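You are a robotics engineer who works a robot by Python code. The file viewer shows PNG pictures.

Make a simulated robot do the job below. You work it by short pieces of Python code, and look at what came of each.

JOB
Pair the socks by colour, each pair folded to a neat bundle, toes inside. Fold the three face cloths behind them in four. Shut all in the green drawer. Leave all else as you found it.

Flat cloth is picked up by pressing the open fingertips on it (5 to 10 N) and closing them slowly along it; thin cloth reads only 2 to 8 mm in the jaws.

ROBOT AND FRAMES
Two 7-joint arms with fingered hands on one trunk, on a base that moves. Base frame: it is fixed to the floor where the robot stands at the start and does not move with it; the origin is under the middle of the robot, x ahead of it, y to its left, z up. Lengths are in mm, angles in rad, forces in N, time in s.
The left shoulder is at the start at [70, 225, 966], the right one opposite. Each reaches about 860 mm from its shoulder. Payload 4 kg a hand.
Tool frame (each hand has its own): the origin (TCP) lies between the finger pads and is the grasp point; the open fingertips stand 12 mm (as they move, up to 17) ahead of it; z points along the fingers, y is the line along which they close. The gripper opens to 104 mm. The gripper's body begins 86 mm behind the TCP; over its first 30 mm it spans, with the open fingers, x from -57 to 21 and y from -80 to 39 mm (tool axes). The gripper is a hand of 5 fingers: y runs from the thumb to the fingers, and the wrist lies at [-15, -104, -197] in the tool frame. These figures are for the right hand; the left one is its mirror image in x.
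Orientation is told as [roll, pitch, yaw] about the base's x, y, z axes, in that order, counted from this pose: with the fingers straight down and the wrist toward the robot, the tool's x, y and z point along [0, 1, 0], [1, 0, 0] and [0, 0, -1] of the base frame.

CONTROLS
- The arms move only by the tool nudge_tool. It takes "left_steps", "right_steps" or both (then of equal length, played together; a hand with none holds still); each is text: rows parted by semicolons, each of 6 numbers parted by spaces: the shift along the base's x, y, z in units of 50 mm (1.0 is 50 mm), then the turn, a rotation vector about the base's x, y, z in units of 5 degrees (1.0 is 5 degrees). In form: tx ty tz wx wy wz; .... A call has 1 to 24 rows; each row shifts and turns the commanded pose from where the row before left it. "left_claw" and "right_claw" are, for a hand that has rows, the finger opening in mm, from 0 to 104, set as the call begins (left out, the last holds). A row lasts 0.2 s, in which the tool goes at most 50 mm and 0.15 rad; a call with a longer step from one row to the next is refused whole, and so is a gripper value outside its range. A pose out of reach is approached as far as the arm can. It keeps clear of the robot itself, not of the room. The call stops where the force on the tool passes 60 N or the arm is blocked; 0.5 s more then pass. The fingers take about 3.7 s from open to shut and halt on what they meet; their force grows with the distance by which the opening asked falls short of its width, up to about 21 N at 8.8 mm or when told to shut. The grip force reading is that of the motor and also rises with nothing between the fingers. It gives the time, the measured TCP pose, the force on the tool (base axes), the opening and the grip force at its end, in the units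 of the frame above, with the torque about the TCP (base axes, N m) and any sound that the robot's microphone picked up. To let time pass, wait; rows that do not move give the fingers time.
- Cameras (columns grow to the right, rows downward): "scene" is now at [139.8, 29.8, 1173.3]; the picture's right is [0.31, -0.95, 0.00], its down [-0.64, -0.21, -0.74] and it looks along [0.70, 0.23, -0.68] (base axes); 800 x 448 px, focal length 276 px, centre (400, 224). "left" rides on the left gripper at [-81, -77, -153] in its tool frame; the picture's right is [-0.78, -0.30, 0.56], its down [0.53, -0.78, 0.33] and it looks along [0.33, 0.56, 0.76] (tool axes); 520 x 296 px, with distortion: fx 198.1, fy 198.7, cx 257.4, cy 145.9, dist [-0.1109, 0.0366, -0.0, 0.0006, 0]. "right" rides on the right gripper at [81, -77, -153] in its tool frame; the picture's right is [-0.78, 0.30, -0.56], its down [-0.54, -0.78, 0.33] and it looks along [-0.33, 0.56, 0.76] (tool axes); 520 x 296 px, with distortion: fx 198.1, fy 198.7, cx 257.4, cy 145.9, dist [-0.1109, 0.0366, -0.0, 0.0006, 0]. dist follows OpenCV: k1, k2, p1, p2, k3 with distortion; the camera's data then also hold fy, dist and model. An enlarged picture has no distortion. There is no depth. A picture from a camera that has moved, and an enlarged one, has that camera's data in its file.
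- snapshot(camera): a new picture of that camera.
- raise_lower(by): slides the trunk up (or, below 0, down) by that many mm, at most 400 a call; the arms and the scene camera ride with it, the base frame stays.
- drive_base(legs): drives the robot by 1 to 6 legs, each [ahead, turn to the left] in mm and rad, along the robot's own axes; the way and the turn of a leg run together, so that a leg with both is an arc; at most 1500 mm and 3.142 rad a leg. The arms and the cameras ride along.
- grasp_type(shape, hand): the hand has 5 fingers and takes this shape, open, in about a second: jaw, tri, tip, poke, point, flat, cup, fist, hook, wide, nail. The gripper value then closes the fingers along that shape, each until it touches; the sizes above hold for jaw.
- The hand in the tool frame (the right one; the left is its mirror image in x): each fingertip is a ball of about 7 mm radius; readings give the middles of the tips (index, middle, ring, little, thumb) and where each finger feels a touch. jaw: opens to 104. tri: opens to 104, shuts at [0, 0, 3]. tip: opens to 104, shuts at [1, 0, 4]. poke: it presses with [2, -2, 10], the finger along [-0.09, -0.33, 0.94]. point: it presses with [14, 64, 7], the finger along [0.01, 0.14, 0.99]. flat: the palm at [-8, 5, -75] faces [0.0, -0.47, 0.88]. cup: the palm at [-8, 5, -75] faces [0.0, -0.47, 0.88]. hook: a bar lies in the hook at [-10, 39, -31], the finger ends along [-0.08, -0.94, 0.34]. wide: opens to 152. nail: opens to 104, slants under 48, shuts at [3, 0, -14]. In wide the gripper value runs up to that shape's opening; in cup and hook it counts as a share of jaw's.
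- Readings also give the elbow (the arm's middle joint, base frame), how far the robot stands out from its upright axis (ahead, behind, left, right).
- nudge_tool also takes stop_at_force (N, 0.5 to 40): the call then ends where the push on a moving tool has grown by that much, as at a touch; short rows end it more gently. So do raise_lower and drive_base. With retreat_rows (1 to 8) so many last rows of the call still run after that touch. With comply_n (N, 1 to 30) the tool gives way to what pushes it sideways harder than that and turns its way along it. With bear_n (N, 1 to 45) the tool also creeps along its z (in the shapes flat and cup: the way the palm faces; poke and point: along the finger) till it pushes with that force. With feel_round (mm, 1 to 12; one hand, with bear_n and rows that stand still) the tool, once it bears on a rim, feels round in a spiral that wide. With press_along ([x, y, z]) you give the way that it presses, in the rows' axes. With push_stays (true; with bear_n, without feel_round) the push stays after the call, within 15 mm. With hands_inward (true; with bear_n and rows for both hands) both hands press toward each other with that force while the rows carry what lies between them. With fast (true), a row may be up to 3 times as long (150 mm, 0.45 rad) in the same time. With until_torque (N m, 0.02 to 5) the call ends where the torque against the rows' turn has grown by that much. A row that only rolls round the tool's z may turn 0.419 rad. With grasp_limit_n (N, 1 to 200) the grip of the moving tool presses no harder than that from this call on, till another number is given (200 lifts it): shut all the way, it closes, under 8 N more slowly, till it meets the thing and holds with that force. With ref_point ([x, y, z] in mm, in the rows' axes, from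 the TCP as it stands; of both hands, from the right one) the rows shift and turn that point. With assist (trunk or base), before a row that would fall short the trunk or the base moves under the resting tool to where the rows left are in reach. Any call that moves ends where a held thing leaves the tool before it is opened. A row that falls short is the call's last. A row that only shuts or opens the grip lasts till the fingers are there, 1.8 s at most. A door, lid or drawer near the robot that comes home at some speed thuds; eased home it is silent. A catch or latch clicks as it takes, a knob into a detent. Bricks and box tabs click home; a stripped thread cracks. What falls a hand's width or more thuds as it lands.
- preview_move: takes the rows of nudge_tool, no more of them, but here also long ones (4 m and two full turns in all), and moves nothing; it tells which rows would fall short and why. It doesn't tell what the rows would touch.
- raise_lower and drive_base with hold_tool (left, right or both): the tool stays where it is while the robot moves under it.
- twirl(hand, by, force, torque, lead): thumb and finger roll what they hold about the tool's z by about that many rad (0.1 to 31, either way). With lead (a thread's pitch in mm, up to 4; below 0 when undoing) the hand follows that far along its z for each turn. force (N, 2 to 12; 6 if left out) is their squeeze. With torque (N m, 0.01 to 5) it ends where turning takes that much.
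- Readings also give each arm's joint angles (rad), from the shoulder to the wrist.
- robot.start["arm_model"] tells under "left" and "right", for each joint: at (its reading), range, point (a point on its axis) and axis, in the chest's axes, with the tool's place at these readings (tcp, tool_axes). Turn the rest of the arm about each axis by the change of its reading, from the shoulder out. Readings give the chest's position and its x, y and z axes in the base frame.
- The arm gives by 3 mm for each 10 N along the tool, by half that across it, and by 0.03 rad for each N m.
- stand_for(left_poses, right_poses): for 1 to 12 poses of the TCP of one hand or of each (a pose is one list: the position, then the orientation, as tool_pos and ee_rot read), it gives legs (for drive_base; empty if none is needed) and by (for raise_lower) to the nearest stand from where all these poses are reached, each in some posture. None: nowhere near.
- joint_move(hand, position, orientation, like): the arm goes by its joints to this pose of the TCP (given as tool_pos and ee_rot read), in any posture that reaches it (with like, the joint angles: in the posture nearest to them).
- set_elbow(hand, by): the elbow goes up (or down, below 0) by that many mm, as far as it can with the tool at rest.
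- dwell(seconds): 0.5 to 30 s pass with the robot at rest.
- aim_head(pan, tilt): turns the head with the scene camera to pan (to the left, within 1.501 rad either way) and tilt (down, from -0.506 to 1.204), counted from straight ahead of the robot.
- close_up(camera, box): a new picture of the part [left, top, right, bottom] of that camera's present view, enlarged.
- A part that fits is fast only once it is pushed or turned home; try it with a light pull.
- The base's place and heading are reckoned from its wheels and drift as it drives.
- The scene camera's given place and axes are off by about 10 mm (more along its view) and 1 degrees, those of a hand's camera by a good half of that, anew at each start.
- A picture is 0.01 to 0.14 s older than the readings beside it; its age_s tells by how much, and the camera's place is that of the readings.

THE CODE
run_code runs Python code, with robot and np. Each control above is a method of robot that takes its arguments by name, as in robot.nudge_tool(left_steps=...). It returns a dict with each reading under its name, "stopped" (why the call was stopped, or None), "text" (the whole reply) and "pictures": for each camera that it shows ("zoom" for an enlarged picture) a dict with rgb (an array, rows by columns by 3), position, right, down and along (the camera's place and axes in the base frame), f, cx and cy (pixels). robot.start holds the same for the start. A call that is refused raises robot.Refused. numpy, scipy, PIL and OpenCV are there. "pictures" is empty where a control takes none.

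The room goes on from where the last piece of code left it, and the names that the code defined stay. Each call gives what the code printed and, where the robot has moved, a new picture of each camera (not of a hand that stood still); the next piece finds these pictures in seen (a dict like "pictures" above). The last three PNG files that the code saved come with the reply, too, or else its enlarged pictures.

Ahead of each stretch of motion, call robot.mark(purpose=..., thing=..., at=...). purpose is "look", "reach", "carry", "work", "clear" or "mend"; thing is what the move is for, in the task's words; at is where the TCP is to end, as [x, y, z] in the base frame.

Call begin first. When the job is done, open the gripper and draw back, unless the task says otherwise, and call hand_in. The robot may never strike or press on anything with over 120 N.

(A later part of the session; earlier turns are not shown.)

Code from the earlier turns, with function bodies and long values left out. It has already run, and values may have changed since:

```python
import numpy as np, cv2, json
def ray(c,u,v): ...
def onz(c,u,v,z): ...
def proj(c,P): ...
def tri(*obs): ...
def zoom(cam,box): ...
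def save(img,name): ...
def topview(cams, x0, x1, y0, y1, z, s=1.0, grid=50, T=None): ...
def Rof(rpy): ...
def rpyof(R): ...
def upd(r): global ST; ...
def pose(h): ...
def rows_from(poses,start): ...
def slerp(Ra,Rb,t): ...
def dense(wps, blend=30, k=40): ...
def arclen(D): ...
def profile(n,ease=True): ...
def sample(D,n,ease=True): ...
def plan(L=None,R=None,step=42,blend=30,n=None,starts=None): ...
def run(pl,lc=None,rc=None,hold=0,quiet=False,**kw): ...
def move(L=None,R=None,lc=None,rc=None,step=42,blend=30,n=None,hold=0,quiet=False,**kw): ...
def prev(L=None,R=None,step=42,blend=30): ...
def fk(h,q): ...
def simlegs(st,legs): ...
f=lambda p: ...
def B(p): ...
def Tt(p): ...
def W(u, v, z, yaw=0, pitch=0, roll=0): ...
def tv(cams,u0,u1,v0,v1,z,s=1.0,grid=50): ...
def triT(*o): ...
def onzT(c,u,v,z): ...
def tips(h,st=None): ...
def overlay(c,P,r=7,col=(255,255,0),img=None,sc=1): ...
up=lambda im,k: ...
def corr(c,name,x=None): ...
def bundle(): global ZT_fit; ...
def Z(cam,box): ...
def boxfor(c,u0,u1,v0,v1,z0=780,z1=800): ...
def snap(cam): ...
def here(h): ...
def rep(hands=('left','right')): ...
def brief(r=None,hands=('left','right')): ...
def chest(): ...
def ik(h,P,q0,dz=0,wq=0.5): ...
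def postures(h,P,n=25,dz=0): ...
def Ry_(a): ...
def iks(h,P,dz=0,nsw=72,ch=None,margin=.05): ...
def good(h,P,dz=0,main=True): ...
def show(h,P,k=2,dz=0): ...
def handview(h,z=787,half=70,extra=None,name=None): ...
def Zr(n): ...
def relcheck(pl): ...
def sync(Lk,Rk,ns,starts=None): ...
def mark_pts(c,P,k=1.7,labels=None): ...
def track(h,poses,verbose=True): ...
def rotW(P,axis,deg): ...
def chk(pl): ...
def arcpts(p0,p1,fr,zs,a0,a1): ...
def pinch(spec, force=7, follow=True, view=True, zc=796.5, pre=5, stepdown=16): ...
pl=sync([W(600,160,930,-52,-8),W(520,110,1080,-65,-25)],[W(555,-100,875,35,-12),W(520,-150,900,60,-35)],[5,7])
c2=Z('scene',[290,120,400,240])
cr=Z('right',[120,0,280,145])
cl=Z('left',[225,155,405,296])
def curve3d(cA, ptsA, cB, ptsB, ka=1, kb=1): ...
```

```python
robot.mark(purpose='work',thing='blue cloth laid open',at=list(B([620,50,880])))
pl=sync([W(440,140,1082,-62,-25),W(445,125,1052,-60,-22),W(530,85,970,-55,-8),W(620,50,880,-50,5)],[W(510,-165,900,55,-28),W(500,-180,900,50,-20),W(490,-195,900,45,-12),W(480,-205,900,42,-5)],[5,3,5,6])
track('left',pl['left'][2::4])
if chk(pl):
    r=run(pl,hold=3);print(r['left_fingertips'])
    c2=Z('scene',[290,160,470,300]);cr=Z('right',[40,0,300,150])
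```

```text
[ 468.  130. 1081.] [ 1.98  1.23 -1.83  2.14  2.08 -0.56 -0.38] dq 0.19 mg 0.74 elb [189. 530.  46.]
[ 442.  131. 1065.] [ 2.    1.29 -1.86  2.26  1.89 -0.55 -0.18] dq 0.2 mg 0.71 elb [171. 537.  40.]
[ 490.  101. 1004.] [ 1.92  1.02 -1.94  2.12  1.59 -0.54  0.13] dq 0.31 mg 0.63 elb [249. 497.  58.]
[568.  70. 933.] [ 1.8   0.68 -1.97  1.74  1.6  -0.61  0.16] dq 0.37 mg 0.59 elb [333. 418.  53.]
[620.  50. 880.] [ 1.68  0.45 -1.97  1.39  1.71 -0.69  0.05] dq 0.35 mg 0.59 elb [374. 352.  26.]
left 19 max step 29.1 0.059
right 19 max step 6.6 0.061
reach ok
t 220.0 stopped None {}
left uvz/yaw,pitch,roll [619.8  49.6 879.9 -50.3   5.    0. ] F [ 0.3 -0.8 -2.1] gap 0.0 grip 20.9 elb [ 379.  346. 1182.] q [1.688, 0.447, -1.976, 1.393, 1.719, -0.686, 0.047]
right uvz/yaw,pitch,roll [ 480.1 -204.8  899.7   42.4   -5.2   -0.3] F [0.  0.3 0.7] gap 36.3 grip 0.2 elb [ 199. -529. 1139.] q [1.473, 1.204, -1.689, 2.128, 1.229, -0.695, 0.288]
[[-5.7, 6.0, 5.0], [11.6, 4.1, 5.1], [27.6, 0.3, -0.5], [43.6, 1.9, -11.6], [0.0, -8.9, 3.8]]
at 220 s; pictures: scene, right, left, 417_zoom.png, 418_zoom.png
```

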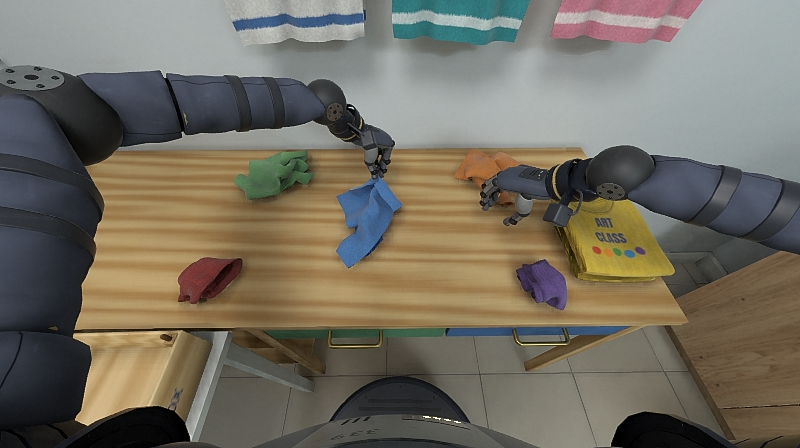

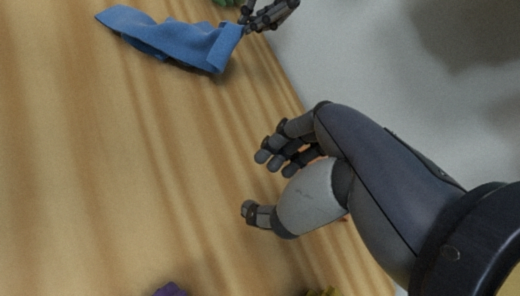

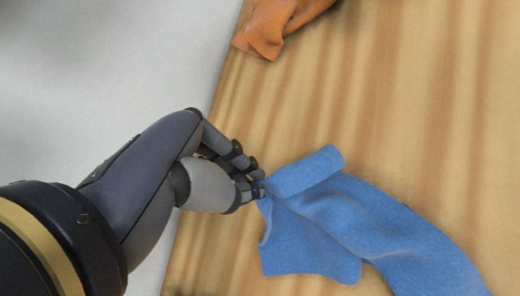

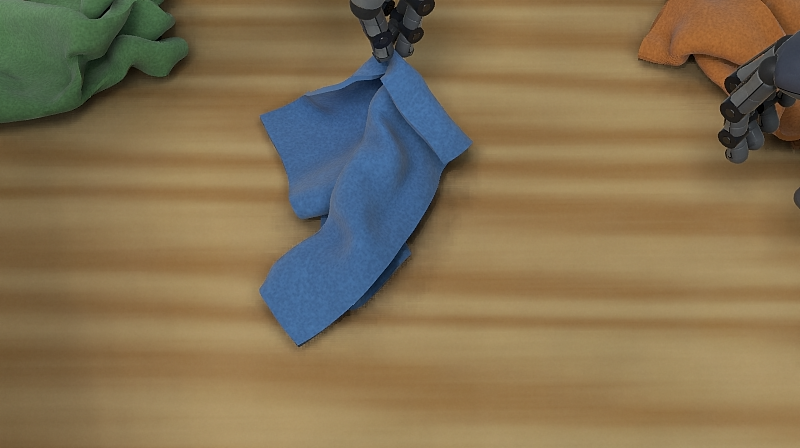

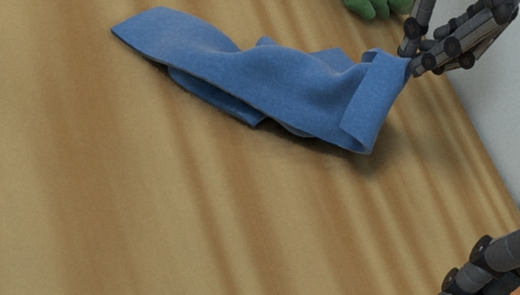

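```python
pl=sync([W(642,40,835,-40,18),W(655,35,802,-32,25)],None,[4,4])
if chk(pl):
    r=run(pl,quiet=True)
    robot.mark(purpose='clear',thing='blue cloth',at=list(B([600,130,890])))
    pl=sync([W(657,34,806,-32,25),W(668,30,835,-32,22),W(600,130,890,-20,0)],None,[3,3,6])
    if chk(pl):
        r=run(pl,lc=34,hold=2)
        c2=Z('scene',[290,160,470,300]);cr=Z('right',[40,0,300,150]);cl=Z('left',[200,30,520,296])
```

```text
left 8 max step 16.9 0.096
reach ok
left 12 max step 31.5 0.102
reach ok
t 225.4 stopped None {}
left uvz/yaw,pitch,roll [600.6 129.5 890.2 -20.    0.3  -0.1] F [ 0.3  0.4 -0.9] gap 35.3 grip 0.1 elb [ 341.  405. 1222.] q [1.857, 0.641, -2.178, 1.742, 1.124, -0.675, 1.059]
at 225 s; pictures: scene, left, 424_zoom.png, 425_zoom.png, 426_zoom.png
```

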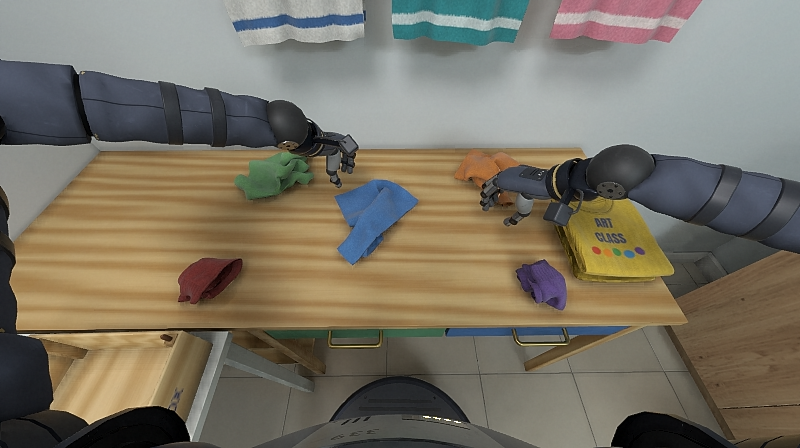

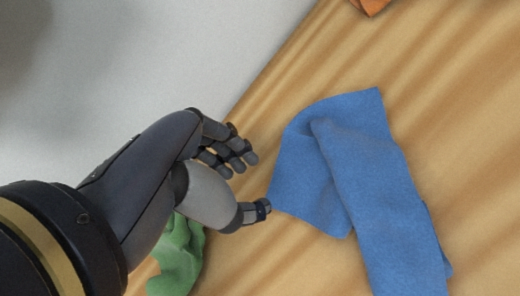

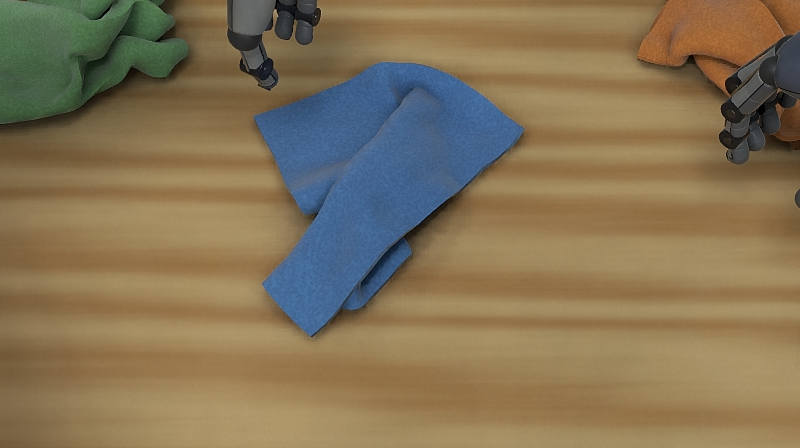

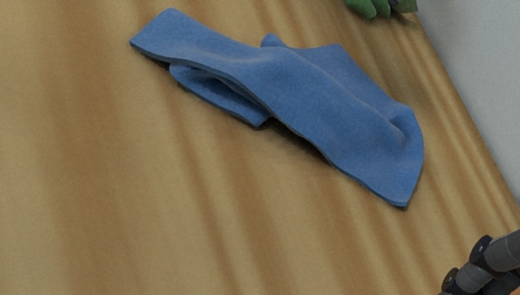

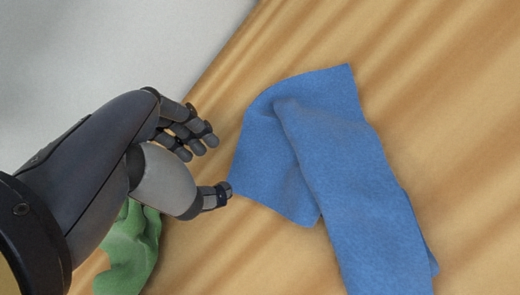

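```python
print('P',triT((c2,523,129),(cr,405,207),(cl,350,63)),'Q',triT((c2,254,118),(cl,227,184)),'R',triT((c2,313,336),(cr,129,42)))
save(np.hstack([tv([c2],380,720,-90,220,785,s=2,grid=25),tv([snap('left'),cl],380,720,-90,220,785,s=2,grid=25)]),'top.png')
```

```text
P (array([611.7, -54.4, 788.1]), [1.1, 0.5, 0.9]) Q (array([643.2, 177. , 765.9]), [3.0, 3.0]) R (array([421.5, 105.2, 782.4]), [0.6, 0.6])
at 225 s; pictures: top.png
```

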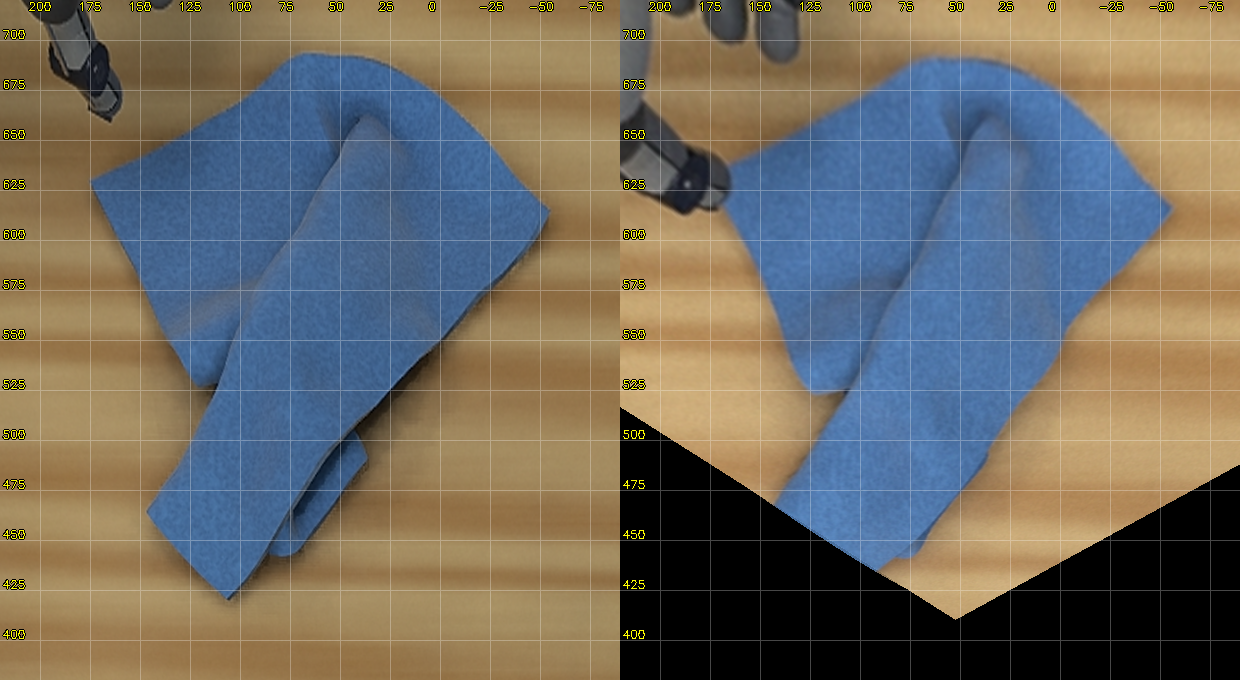

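```python
def corner(u,v,yaw,inside=32,gap=32,on='fingers',pitch=None):
    d=np.array([np.cos(np.radians(yaw)),np.sin(np.radians(yaw))]);half=gap/2+7.5
    if on=='fingers': p=np.array([u,v])+d*(inside-half)
    else: p=np.array([u,v])-d*(inside-half)
    return dict(u=float(p[0]),v=float(p[1]),yaw=yaw,pitch=(-2.5 if on=='fingers' else 3) if pitch is None else pitch,gap=gap,on=on)
def hov(s,z=822): return W(s['u'],s['v'],z,s['yaw'],s['pitch'],s.get('roll',0))
sL=corner(628.5,173,-103);sR=corner(613,-55,90)
robot.mark(purpose='reach',thing='blue cloth corners',at=list(B([sL['u'],sL['v'],793])))
pl=plan(L=[W(622,162,860,-85),hov(sL)],R=[W(595,-70,870,80),hov(sR)],step=44,blend=60)
track('left',pl['left'][2::4])
if chk(pl):
    r=run(pl,lc=32,rc=32,hold=1)
    a,_=handview('left',half=50);b,_=handview('right',half=50);save(np.vstack([a,b]),'a.png')
```

```text
[607. 139. 882.] [ 1.8   0.69 -2.15  1.63  1.5  -0.52  0.37] dq 0.68 mg 0.42 elb [331. 422.  51.]
[616. 153. 869.] [ 1.49  0.72 -1.72  1.36  1.96 -0.82 -0.7 ] dq 1.08 mg 0.84 elb [330. 428. -24.]
[624. 163. 840.] [ 1.34  0.54 -1.52  0.93  2.13 -1.24 -1.42] dq 0.72 mg 0.74 elb [356. 378. -65.]
left 13 max step 13.0 0.124
right 13 max step 20.5 0.072
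reach ok
t 228.6 stopped None {}
left uvz/yaw,pitch,roll [ 625.5  165.3  821.2 -103.    -2.6    0. ] F [-1.  -1.   0.7] gap 34.2 grip 0.0 elb [ 373.  345. 1089.] q [1.356, 0.449, -1.628, 0.74, 2.264, -1.33, -1.665]
right uvz/yaw,pitch,roll [612.6 -46.2 821.8  89.9  -2.6  -0.1] F [-0.8 -1.4  0.6] gap 30.0 grip 0.0 elb [ 370. -325. 1070.] q [1.293, 0.354, -1.506, 0.997, 2.002, -1.042, -1.157]
at 229 s; pictures: scene, right, left, a.png
```

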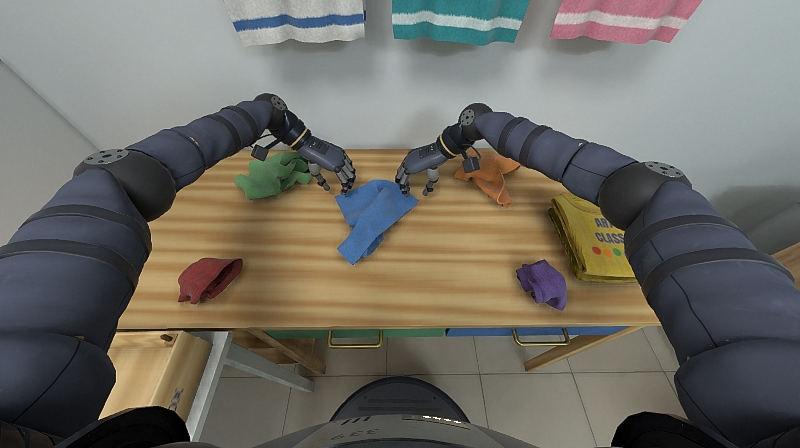

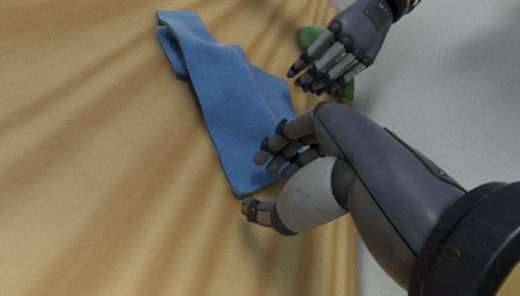

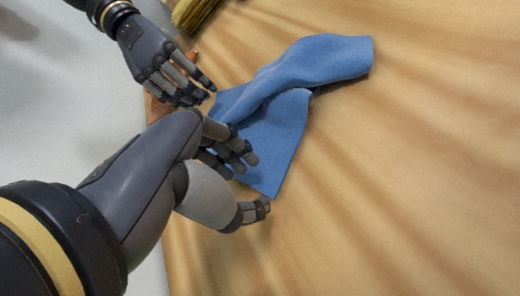

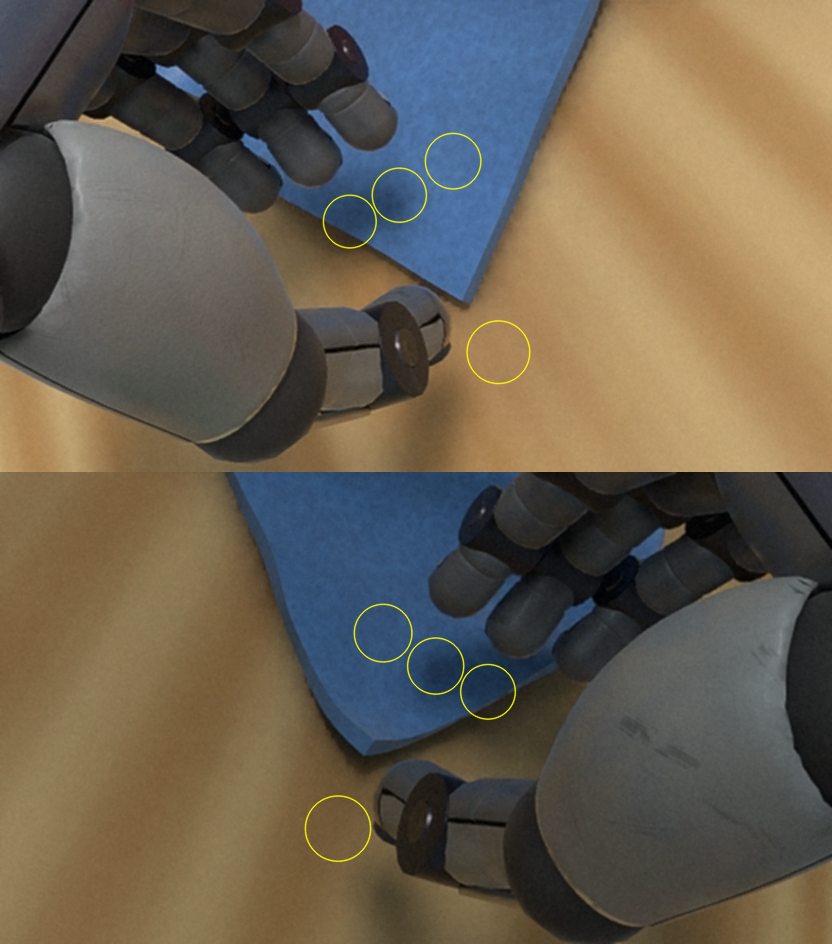

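```python
sL['pitch']=-4;sR['pitch']=-4
pinch({'left':sL,'right':sR},zc=798)
```

```text
t 230.8 stopped None {'left_touch': [None, None, None, None, [-4.2, -27.7, 11.6]], 'right_touch': [None, None, None, None, [3.4, -27.0, 12.5]]}
left uvz/yaw,pitch,roll [ 627.2  163.6  793.9 -103.    -3.6    0.4] F [-0.7  1.9  7.3] gap 29.1 grip 0.1 elb [ 375.  329. 1071.] q [1.299, 0.396, -1.599, 0.627, 2.262, -1.337, -1.742]
right uvz/yaw,pitch,roll [612.9 -46.1 793.4  89.9  -3.9  -0.3] F [-0.4 -1.9  3.7] gap 33.6 grip 0.1 elb [ 367. -318. 1051.] q [1.232, 0.33, -1.48, 0.93, 2.004, -1.025, -1.236]
t 232.7 stopped None {'right_touch': [None, None, None, None, [4.2, -15.9, 13.2]]}
left uvz/yaw,pitch,roll [ 623.7  148.5  793.5 -103.    -3.9    0.5] F [ 0.2 -1.1  7.1] gap 0.0 grip 21.2 elb [ 375.  329. 1069.] q [1.293, 0.394, -1.592, 0.668, 2.253, -1.309, -1.71]
right uvz/yaw,pitch,roll [612.3 -31.  794.1  90.   -4.1  -0.4] F [ 0.2 -1.6  7.8] gap 0.0 grip 20.5 elb [ 370. -308. 1050.] q [1.23, 0.298, -1.477, 0.918, 1.995, -1.016, -1.22]
left [[-6.0, 1.9, 4.2], [10.5, 1.8, 4.2], [27.0, -0.2, 1.1], [41.7, 2.0, -11.4], [0.4, -6.3, 4.0]] idx-thumb 10.4 mid-thumb 12.9
right [[5.8, 3.7, 4.4], [-11.3, 2.8, 3.6], [-27.2, -0.6, -0.1], [-42.7, 1.3, -12.2], [0.1, -12.2, 4.1]] idx-thumb 16.9 mid-thumb 18.8
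at 233 s; pictures: scene, right, left, a.png
```

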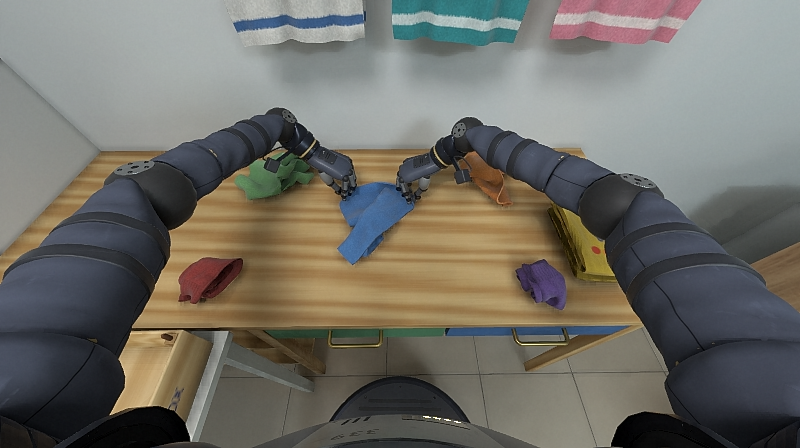

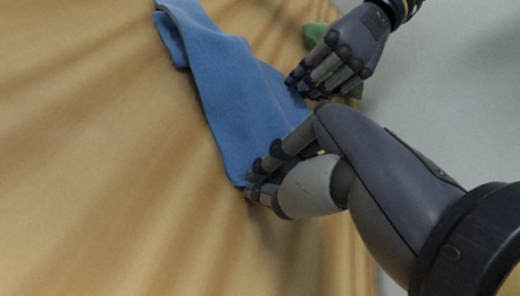

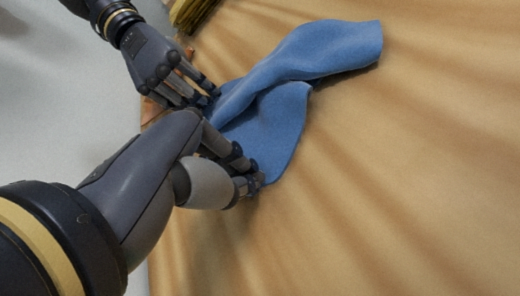

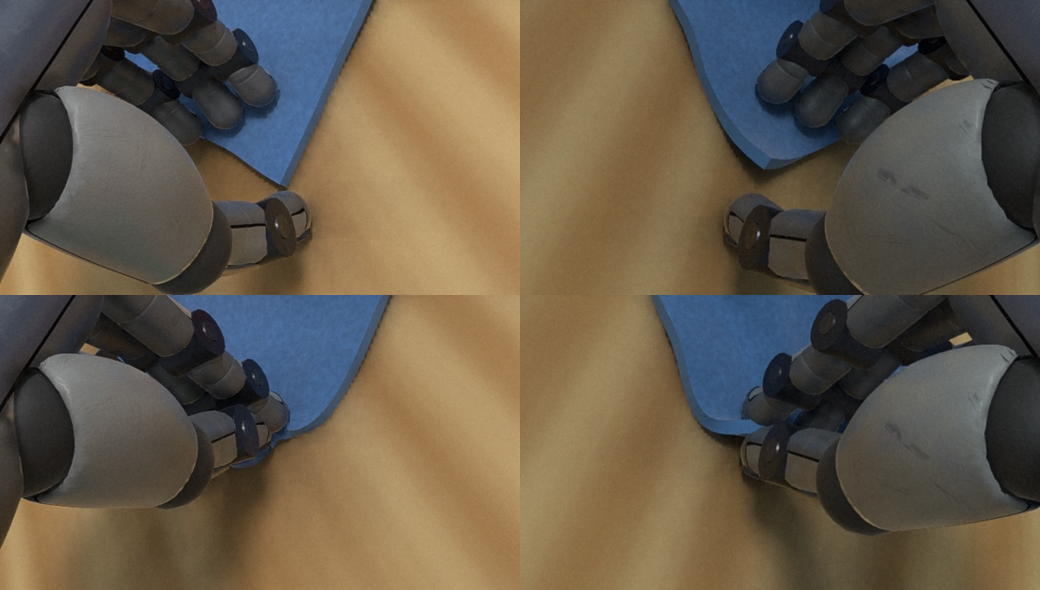

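```python
robot.mark(purpose='work',thing='blue cloth lifted by two corners',at=list(B([620,155,825])))
r=run(sync([W(622,152,822,-103,-4)],[W(611,-34,822,90,-4)],[4]),hold=1);print(r['left_fingertips'],r['right_fingertips'])
cl=Z('left',[190,120,350,240]);cr=Z('right',[170,120,330,240]);save(up(np.vstack([cl['rgb'],cr['rgb']]),1.5),'a.png')
```

```text
t 234.8 stopped None {}
left uvz/yaw,pitch,roll [ 622.2  153.6  817.5 -103.    -4.     0. ] F [-1.1 -1.8 -2.4] gap 0.0 grip 2.9 elb [ 372.  344. 1081.] q [1.328, 0.443, -1.578, 0.75, 2.239, -1.326, -1.653]
right uvz/yaw,pitch,roll [612.1 -35.  817.2  89.9  -4.    0.2] F [-0.5 -1.1 -1. ] gap 0.0 grip 20.9 elb [ 370. -318. 1061.] q [1.262, 0.332, -1.464, 0.974, 1.986, -1.044, -1.166]
[[-6.7, 4.6, 5.1], [11.2, 3.3, 3.5], [27.2, 3.0, 1.0], [42.2, 5.0, -12.8], [1.0, -1.6, 2.9]] [[8.5, 2.4, 4.2], [-11.1, -2.9, 1.9], [-27.2, -0.6, -0.1], [-42.7, 1.3, -12.2], [0.3, -3.8, 2.3]]
at 235 s; pictures: scene, right, left, a.png
```

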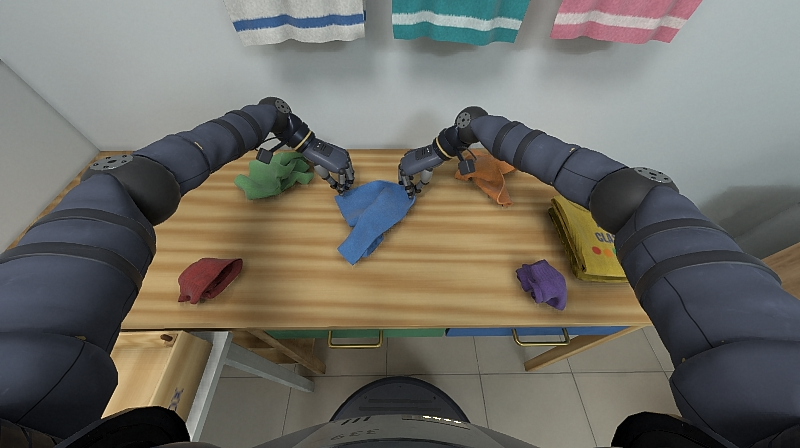

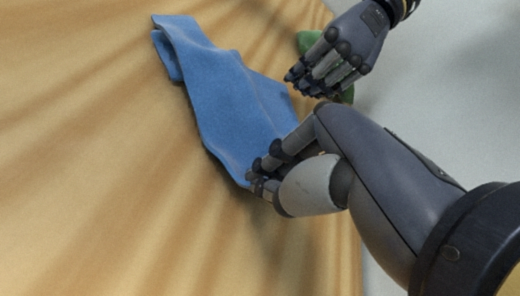

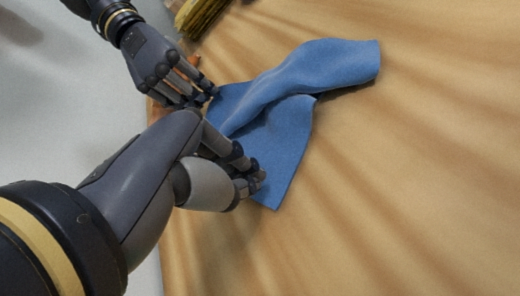

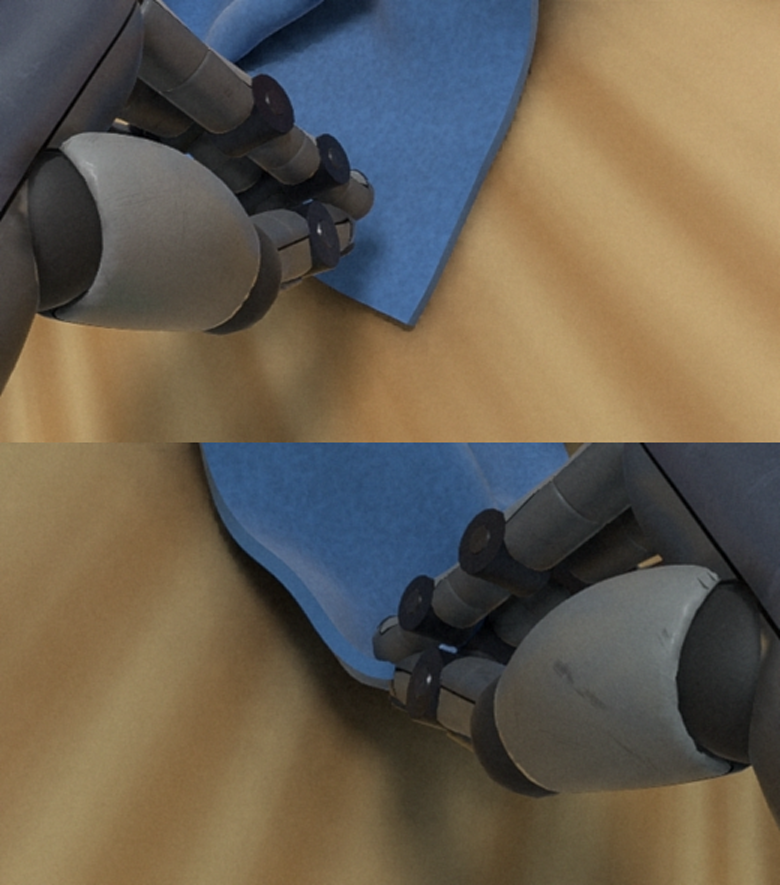

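```python
q=onzT(cl,411/1.5,328/1.5,783);print(q)
robot.mark(purpose='mend',thing='blue cloth corner',at=list(B([q[0],q[1]-20,793])))
sL=corner(q[0],q[1],-103,inside=50,gap=43,pitch=-2)
move(L=[hov(sL,815)],lc=43,n=3,hold=4,quiet=True)
pinch({'left':sL},zc=798,force=8)
```

```text
[632.  174.2 783. ]
t 238.5 stopped None {'left_touch': [None, None, None, None, [-2.8, -34.3, 11.7]]}
left uvz/yaw,pitch,roll [ 627.4  153.1  792.8 -103.    -1.9    0.1] F [-2.9  1.7  9.7] gap 42.8 grip 0.1 elb [ 376.  325. 1070.] q [1.293, 0.382, -1.574, 0.649, 2.203, -1.323, -1.695]
t 240.8 stopped None {}
left uvz/yaw,pitch,roll [ 623.6  132.8  793.7 -103.    -2.     0.1] F [-1.5 -0.1  9.1] gap 0.0 grip 21.0 elb [ 376.  323. 1069.] q [1.292, 0.377, -1.569, 0.703, 2.187, -1.288, -1.644]
left [[-6.2, 5.2, 4.2], [11.4, 5.1, 4.6], [27.4, -1.0, -0.1], [42.8, 2.1, -12.3], [-0.2, -9.4, 3.9]] idx-thumb 15.8 mid-thumb 18.6
at 241 s; pictures: scene, left, a.png
```

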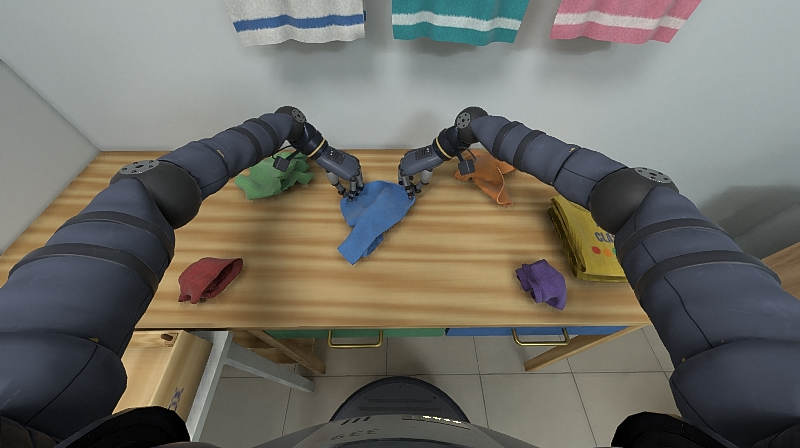

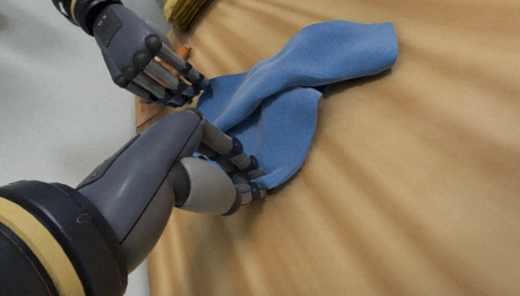

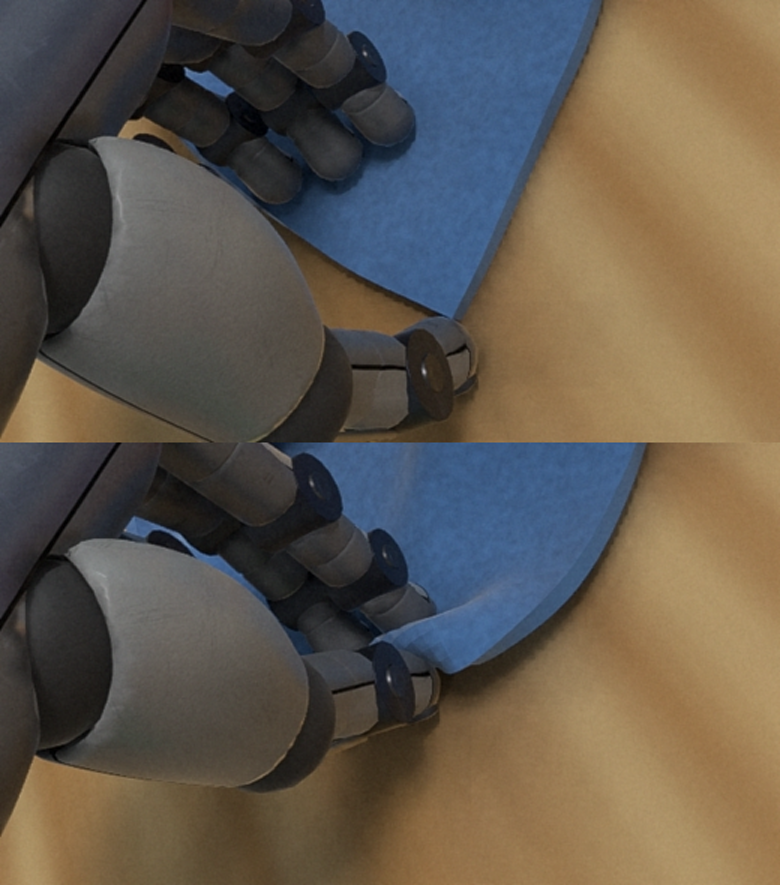

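```python
robot.mark(purpose='work',thing='blue cloth lifted by two corners',at=list(B([420,152,1075])))
pl=sync([W(618,138,835,-104,-2),W(560,148,950,-108,0),W(420,152,1075,-115,0)],[W(610,-42,840,92,-2),W(560,-55,955,100,0),W(420,-60,1085,115,0)],[3,5,7])
track('left',pl['left'][2::4]);track('right',pl['right'][2::4])
if chk(pl):
    r=run(pl,hold=4);print(r['left_fingertips'],r['right_fingertips'])
    c2=Z('scene',[270,130,490,300])
```

```text
[618. 138. 835.] [ 1.37  0.45 -1.6   0.83  2.21 -1.31 -1.58] dq 0.13 mg 0.65 elb [370. 350. -63.]
[575. 146. 928.] [ 1.53  0.63 -1.6   1.21  2.19 -1.35 -1.37] dq 0.38 mg 0.66 elb [348. 403. -12.]
[ 491.  152. 1019.] [ 1.73  0.82 -1.61  1.6   2.27 -1.39 -1.19] dq 0.39 mg 0.59 elb [307. 453.  36.]
[ 420.  152. 1075.] [ 1.89  0.93 -1.62  1.83  2.38 -1.41 -1.08] dq 0.23 mg 0.49 elb [273. 477.  65.]
[610. -42. 840.] [ 1.32  0.34 -1.5   1.    2.   -1.09 -1.15] dq 0.06 mg 0.74 elb [ 378. -317.  -76.]
[573. -53. 932.] [ 1.47  0.46 -1.49  1.25  2.02 -1.21 -1.04] dq 0.25 mg 0.79 elb [ 374. -352.  -28.]
[ 492.  -59. 1026.] [ 1.64  0.59 -1.47  1.56  2.14 -1.31 -0.94] dq 0.31 mg 0.69 elb [ 355. -391.   23.]
[ 420.  -60. 1085.] [ 1.77  0.65 -1.44  1.76  2.27 -1.36 -0.87] dq 0.2 mg 0.59 elb [ 339. -409.   56.]
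left 15 max step 35.7 0.023
right 15 max step 36.4 0.05
reach ok
t 245.0 stopped None {}
left uvz/yaw,pitch,roll [ 420.   153.7 1068.8 -114.9    0.1    0. ] F [-1.2 -0.5 -0.3] gap 0.0 grip 21.0 elb [ 284.  474. 1198.] q [1.766, 0.935, -1.475, 1.84, 2.309, -1.452, -1.035]
right uvz/yaw,pitch,roll [ 420.8  -59.7 1084.6  114.8    0.     0.2] F [-0.1 -0.3 -1. ] gap 0.0 grip 21.4 elb [ 340. -410. 1190.] q [1.679, 0.635, -1.319, 1.765, 2.203, -1.424, -0.819]
[[-7.2, 5.4, 4.8], [11.4, 5.1, 4.6], [27.4, -1.0, -0.1], [42.8, 2.1, -12.3], [-0.7, -9.4, 3.4]] [[8.5, 2.4, 4.2], [-11.1, -2.9, 1.9], [-27.2, -0.6, -0.1], [-42.7, 1.3, -12.2], [0.0, -3.1, 1.9]]
at 245 s; pictures: scene, right, left, 463_zoom.png
```

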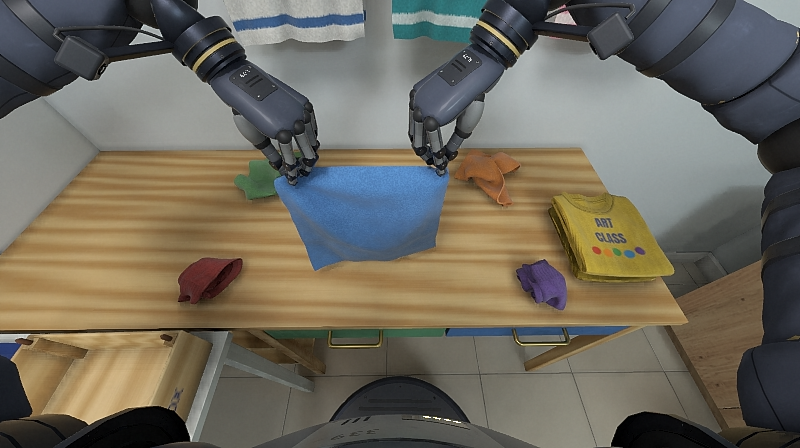

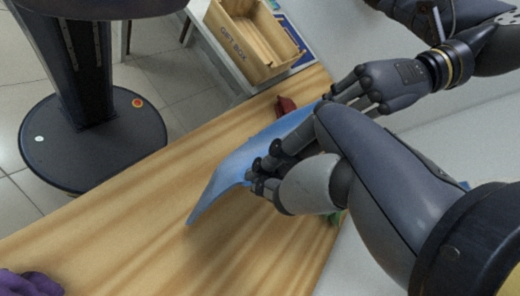

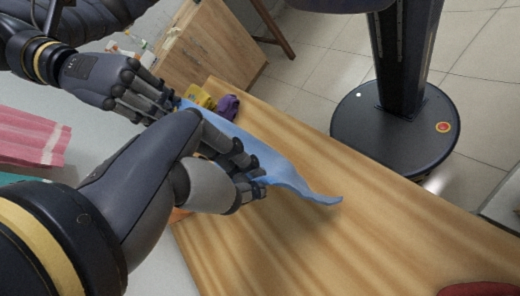

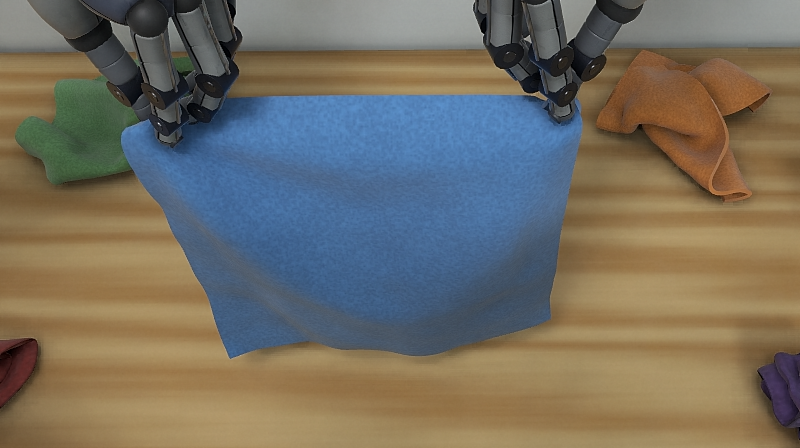

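```python
def WV(u,v,z,yaw,tilt=0,tu=0):
    P=W(u,v,z,yaw);P=rotW(P,[0,1,0],tilt);return rotW(P,[1,0,0],tu) if tu else P
robot.mark(purpose='work',thing='blue cloth laid flat',at=list(B([590,152,875])))
pl=sync([WV(422,152,1030,-118),WV(505,152,955,-120,-5),WV(592,152,868,-122,-15)],[WV(422,-60,1044,118),WV(507,-60,968,120,-5),WV(598,-60,880,122,-15)],[3,4,5])
track('left',pl['left'][3::4]);track('right',pl['right'][3::4])
if chk(pl):
    r=run(pl,hold=2);print(r['left_fingertips'],r['right_fingertips'])
    c2=Z('scene',[290,160,470,290]);save(tv([c2],370,660,-130,230,784,s=2.4,grid=25),'top.png')
```

```text
[ 432.  152. 1013.] [ 1.62  0.91 -1.46  1.82  2.22 -1.43 -1.15] dq 0.15 mg 0.58 elb [287. 474.  12.]
[526. 152. 934.] [ 1.47  0.76 -1.47  1.5   2.05 -1.39 -1.43] dq 0.32 mg 0.62 elb [323. 437. -23.]
[592. 152. 868.] [ 1.37  0.64 -1.48  1.27  1.94 -1.28 -1.66] dq 0.24 mg 0.73 elb [342. 406. -53.]
[ 432.  -60. 1027.] [ 1.56  0.63 -1.35  1.76  2.12 -1.4  -0.94] dq 0.12 mg 0.61 elb [ 348. -404.    3.]
[529. -60. 947.] [ 1.44  0.5  -1.38  1.43  1.95 -1.39 -1.26] dq 0.33 mg 0.62 elb [ 367. -366.  -35.]
[598. -60. 880.] [ 1.35  0.39 -1.39  1.17  1.83 -1.3  -1.52] dq 0.26 mg 0.71 elb [ 376. -332.  -64.]
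left 12 max step 33.5 0.046
right 12 max step 34.3 0.046
reach ok
t 249.2 stopped None {}
left uvz/yaw,pitch,roll [ 592.1  151.7  868.2 -120.8    8.2   12.9] F [-0.7  1.3 -0.6] gap 0.0 grip 20.9 elb [ 348.  403. 1115.] q [1.428, 0.644, -1.573, 1.278, 1.997, -1.234, -1.665]
right uvz/yaw,pitch,roll [598.  -60.3 879.8 121.6   7.7 -12.6] F [-2.1 -1.6  1.7] gap 0.0 grip 20.9 elb [ 374. -338. 1101.] q [1.393, 0.391, -1.464, 1.161, 1.892, -1.271, -1.543]
[[-7.2, 5.4, 4.8], [11.4, 5.1, 4.6], [27.4, -1.0, -0.1], [42.8, 2.1, -12.3], [-0.7, -9.4, 3.4]] [[8.0, 3.1, 4.9], [-11.1, -1.7, 2.2], [-27.2, -0.6, -0.1], [-42.7, 1.3, -12.2], [0.5, -2.1, 2.0]]
at 249 s; pictures: scene, right, left, top.png
```

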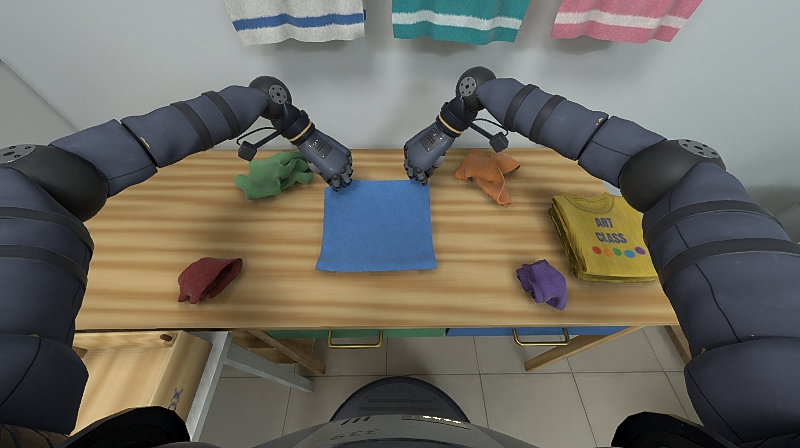

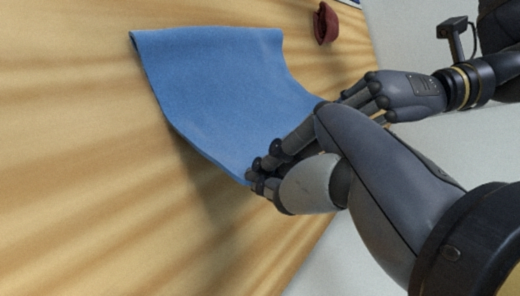

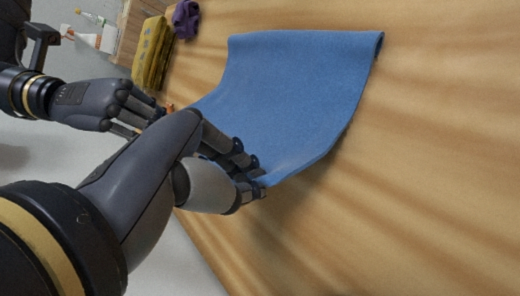

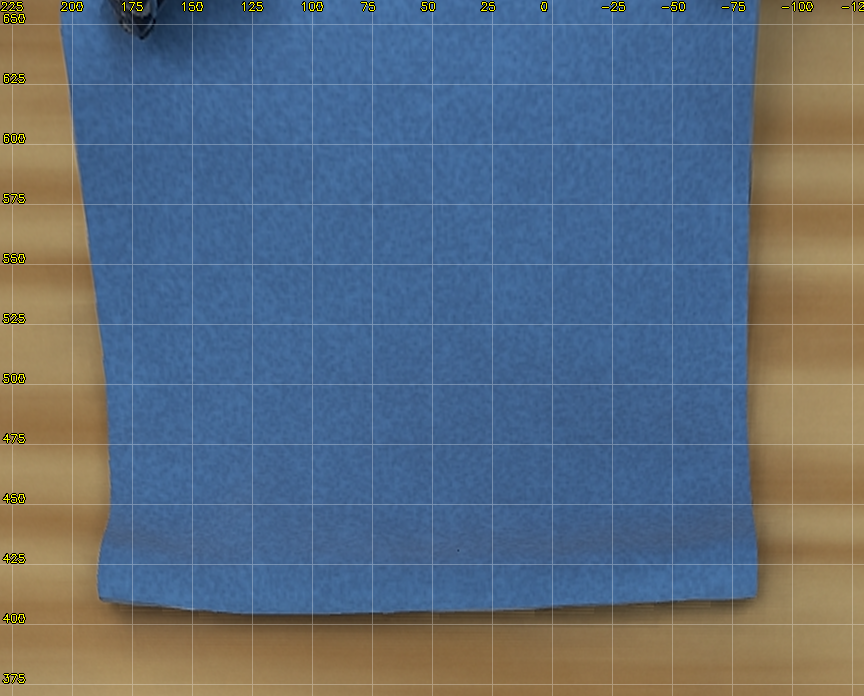

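```python
cl=Z('left',[320,10,420,90]);cr=Z('right',[100,10,200,90]);save(up(np.vstack([cl['rgb'],cr['rgb']]),1.4),'a.png')
```

```text
at 249 s; pictures: a.png
```

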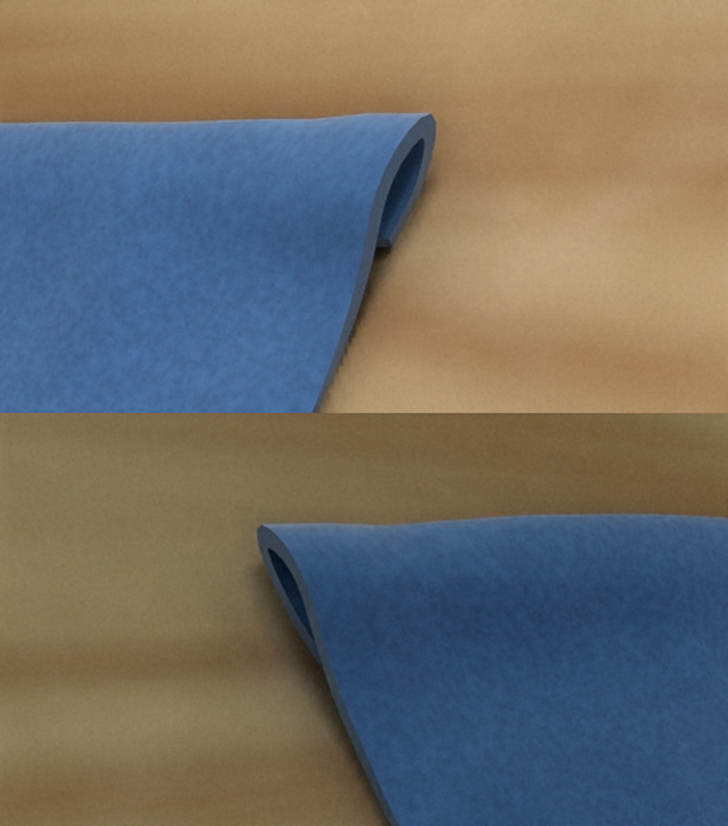

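```python
robot.mark(purpose='mend',thing='blue cloth edge tucked under',at=list(B([352,152,1085])))
pl=sync([WV(490,152,990,-120,-8),WV(352,152,1085,-120,0)],[WV(493,-60,1003,120,-8),WV(352,-60,1100,120,0)],[6,7])
if chk(pl):
    r=run(pl,hold=4)
    c2=Z('scene',[270,160,490,320]);cl=Z('left',[250,130,420,260]);cr=Z('right',[110,130,280,260])
```

```text
left 13 max step 34.9 0.029
right 13 max step 35.5 0.027
reach ok
t 252.8 stopped None {}
left uvz/yaw,pitch,roll [ 351.8  152.5 1085.1 -120.2   -0.1    0.1] F [-1.3 -0.7  0.1] gap 0.0 grip 21.6 elb [ 261.  492. 1201.] q [1.798, 1.018, -1.417, 2.047, 2.382, -1.454, -0.974]
right uvz/yaw,pitch,roll [ 351.7  -59.9 1100.6  119.8    0.3   -0.1] F [-1.1 -0.1 -0.3] gap 0.0 grip 21.1 elb [ 328. -424. 1202.] q [1.726, 0.688, -1.286, 1.974, 2.272, -1.393, -0.731]
at 254 s; pictures: scene, right, left, 473_zoom.png, 474_zoom.png, 475_zoom.png
```

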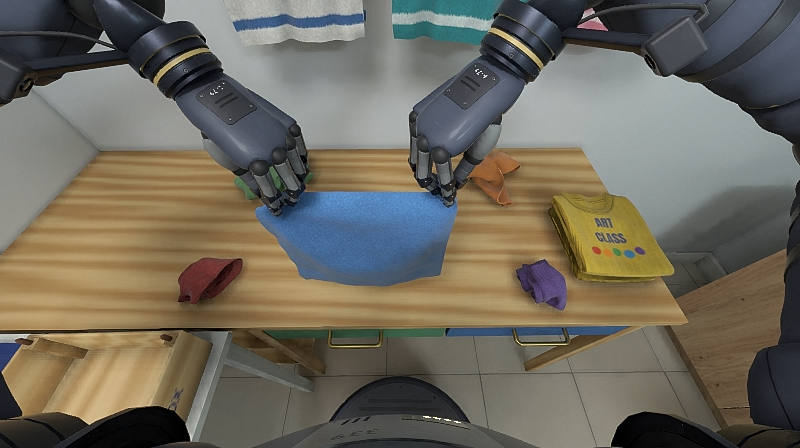

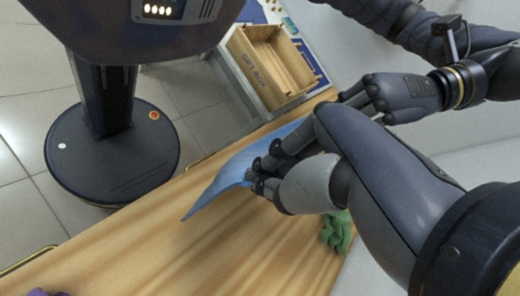

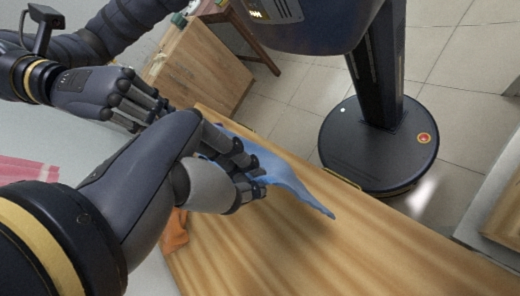

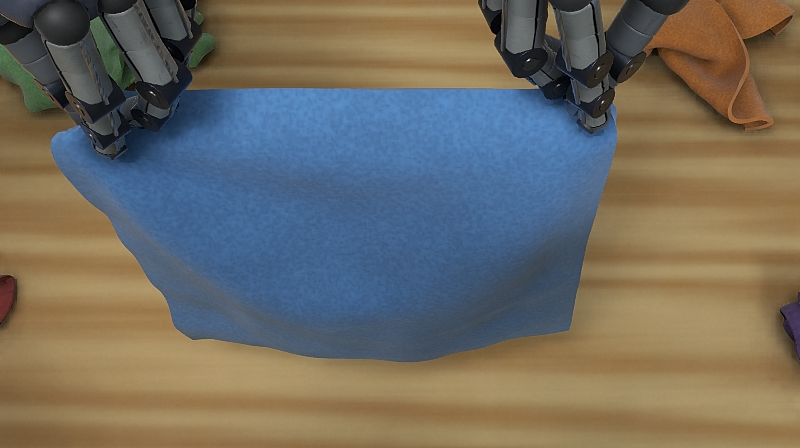

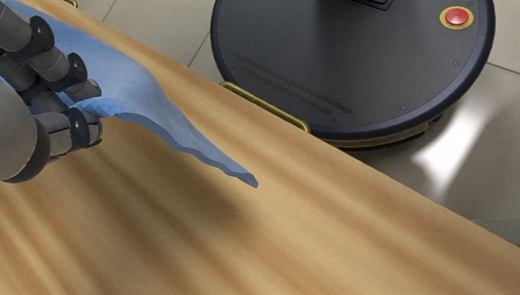

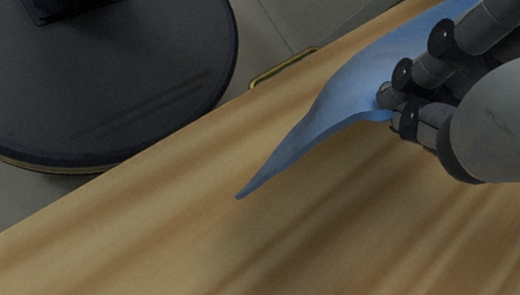

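```python
print(triT((c2,191,339),(cl,256,187)),triT((c2,570,330),(cr,236,199)))
```

```text
(array([354.4, 181.8, 848.4]), [1.1, 1.1]) (array([368.5, -82.7, 832.7]), [3.0, 3.0])
at 254 s; pictures: none, as the robot has not moved
```

```python
robot.mark(purpose='work',thing='blue cloth laid flat',at=list(B([595,152,862])))
K=[(352,1036,0),(380,1013,0),(438,1002,0),(518,942,-5),(595,862,-15)]
pl=sync([WV(u,152,z,-121,t) for u,z,t in K],[WV(u+d,-60,z+dz,121,t) for (u,z,t),d,dz in zip(K,(0,0,2,6,14),(28,28,28,24,16))],[3,2,3,4,5])
if chk(pl):
    r=run(pl,hold=2);print(r['left_fingertips'],r['right_fingertips'])
    c2=Z('scene',[290,160,470,290]);save(tv([c2],370,660,-130,230,784,s=2.4,grid=25),'top.png')
```

```text
left 17 max step 29.4 0.045
right 17 max step 32.4 0.045
reach ok
t 258.2 stopped None {}
left uvz/yaw,pitch,roll [ 595.3  152.1  861.2 -120.3    7.4   13. ] F [-0.6 -0.9  0.7] gap 0.0 grip 20.9 elb [ 349.  399. 1110.] q [1.407, 0.635, -1.564, 1.248, 2.002, -1.23, -1.682]
right uvz/yaw,pitch,roll [609.2 -59.4 877.2 120.2   7.9 -12.9] F [-1.3 -1.1 -0.5] gap 0.0 grip 21.3 elb [ 376. -329. 1100.] q [1.391, 0.365, -1.463, 1.103, 1.888, -1.265, -1.553]
[[-7.2, 6.3, 5.2], [11.4, 5.1, 4.6], [27.4, -1.0, -0.1], [42.8, 2.1, -12.3], [-0.7, -9.4, 3.4]] [[8.0, 3.1, 4.9], [-10.7, -1.7, 1.7], [-27.2, -0.6, -0.1], [-42.7, 1.3, -12.2], [-0.2, -1.0, 1.2]]
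at 258 s; pictures: scene, right, left, top.png
```

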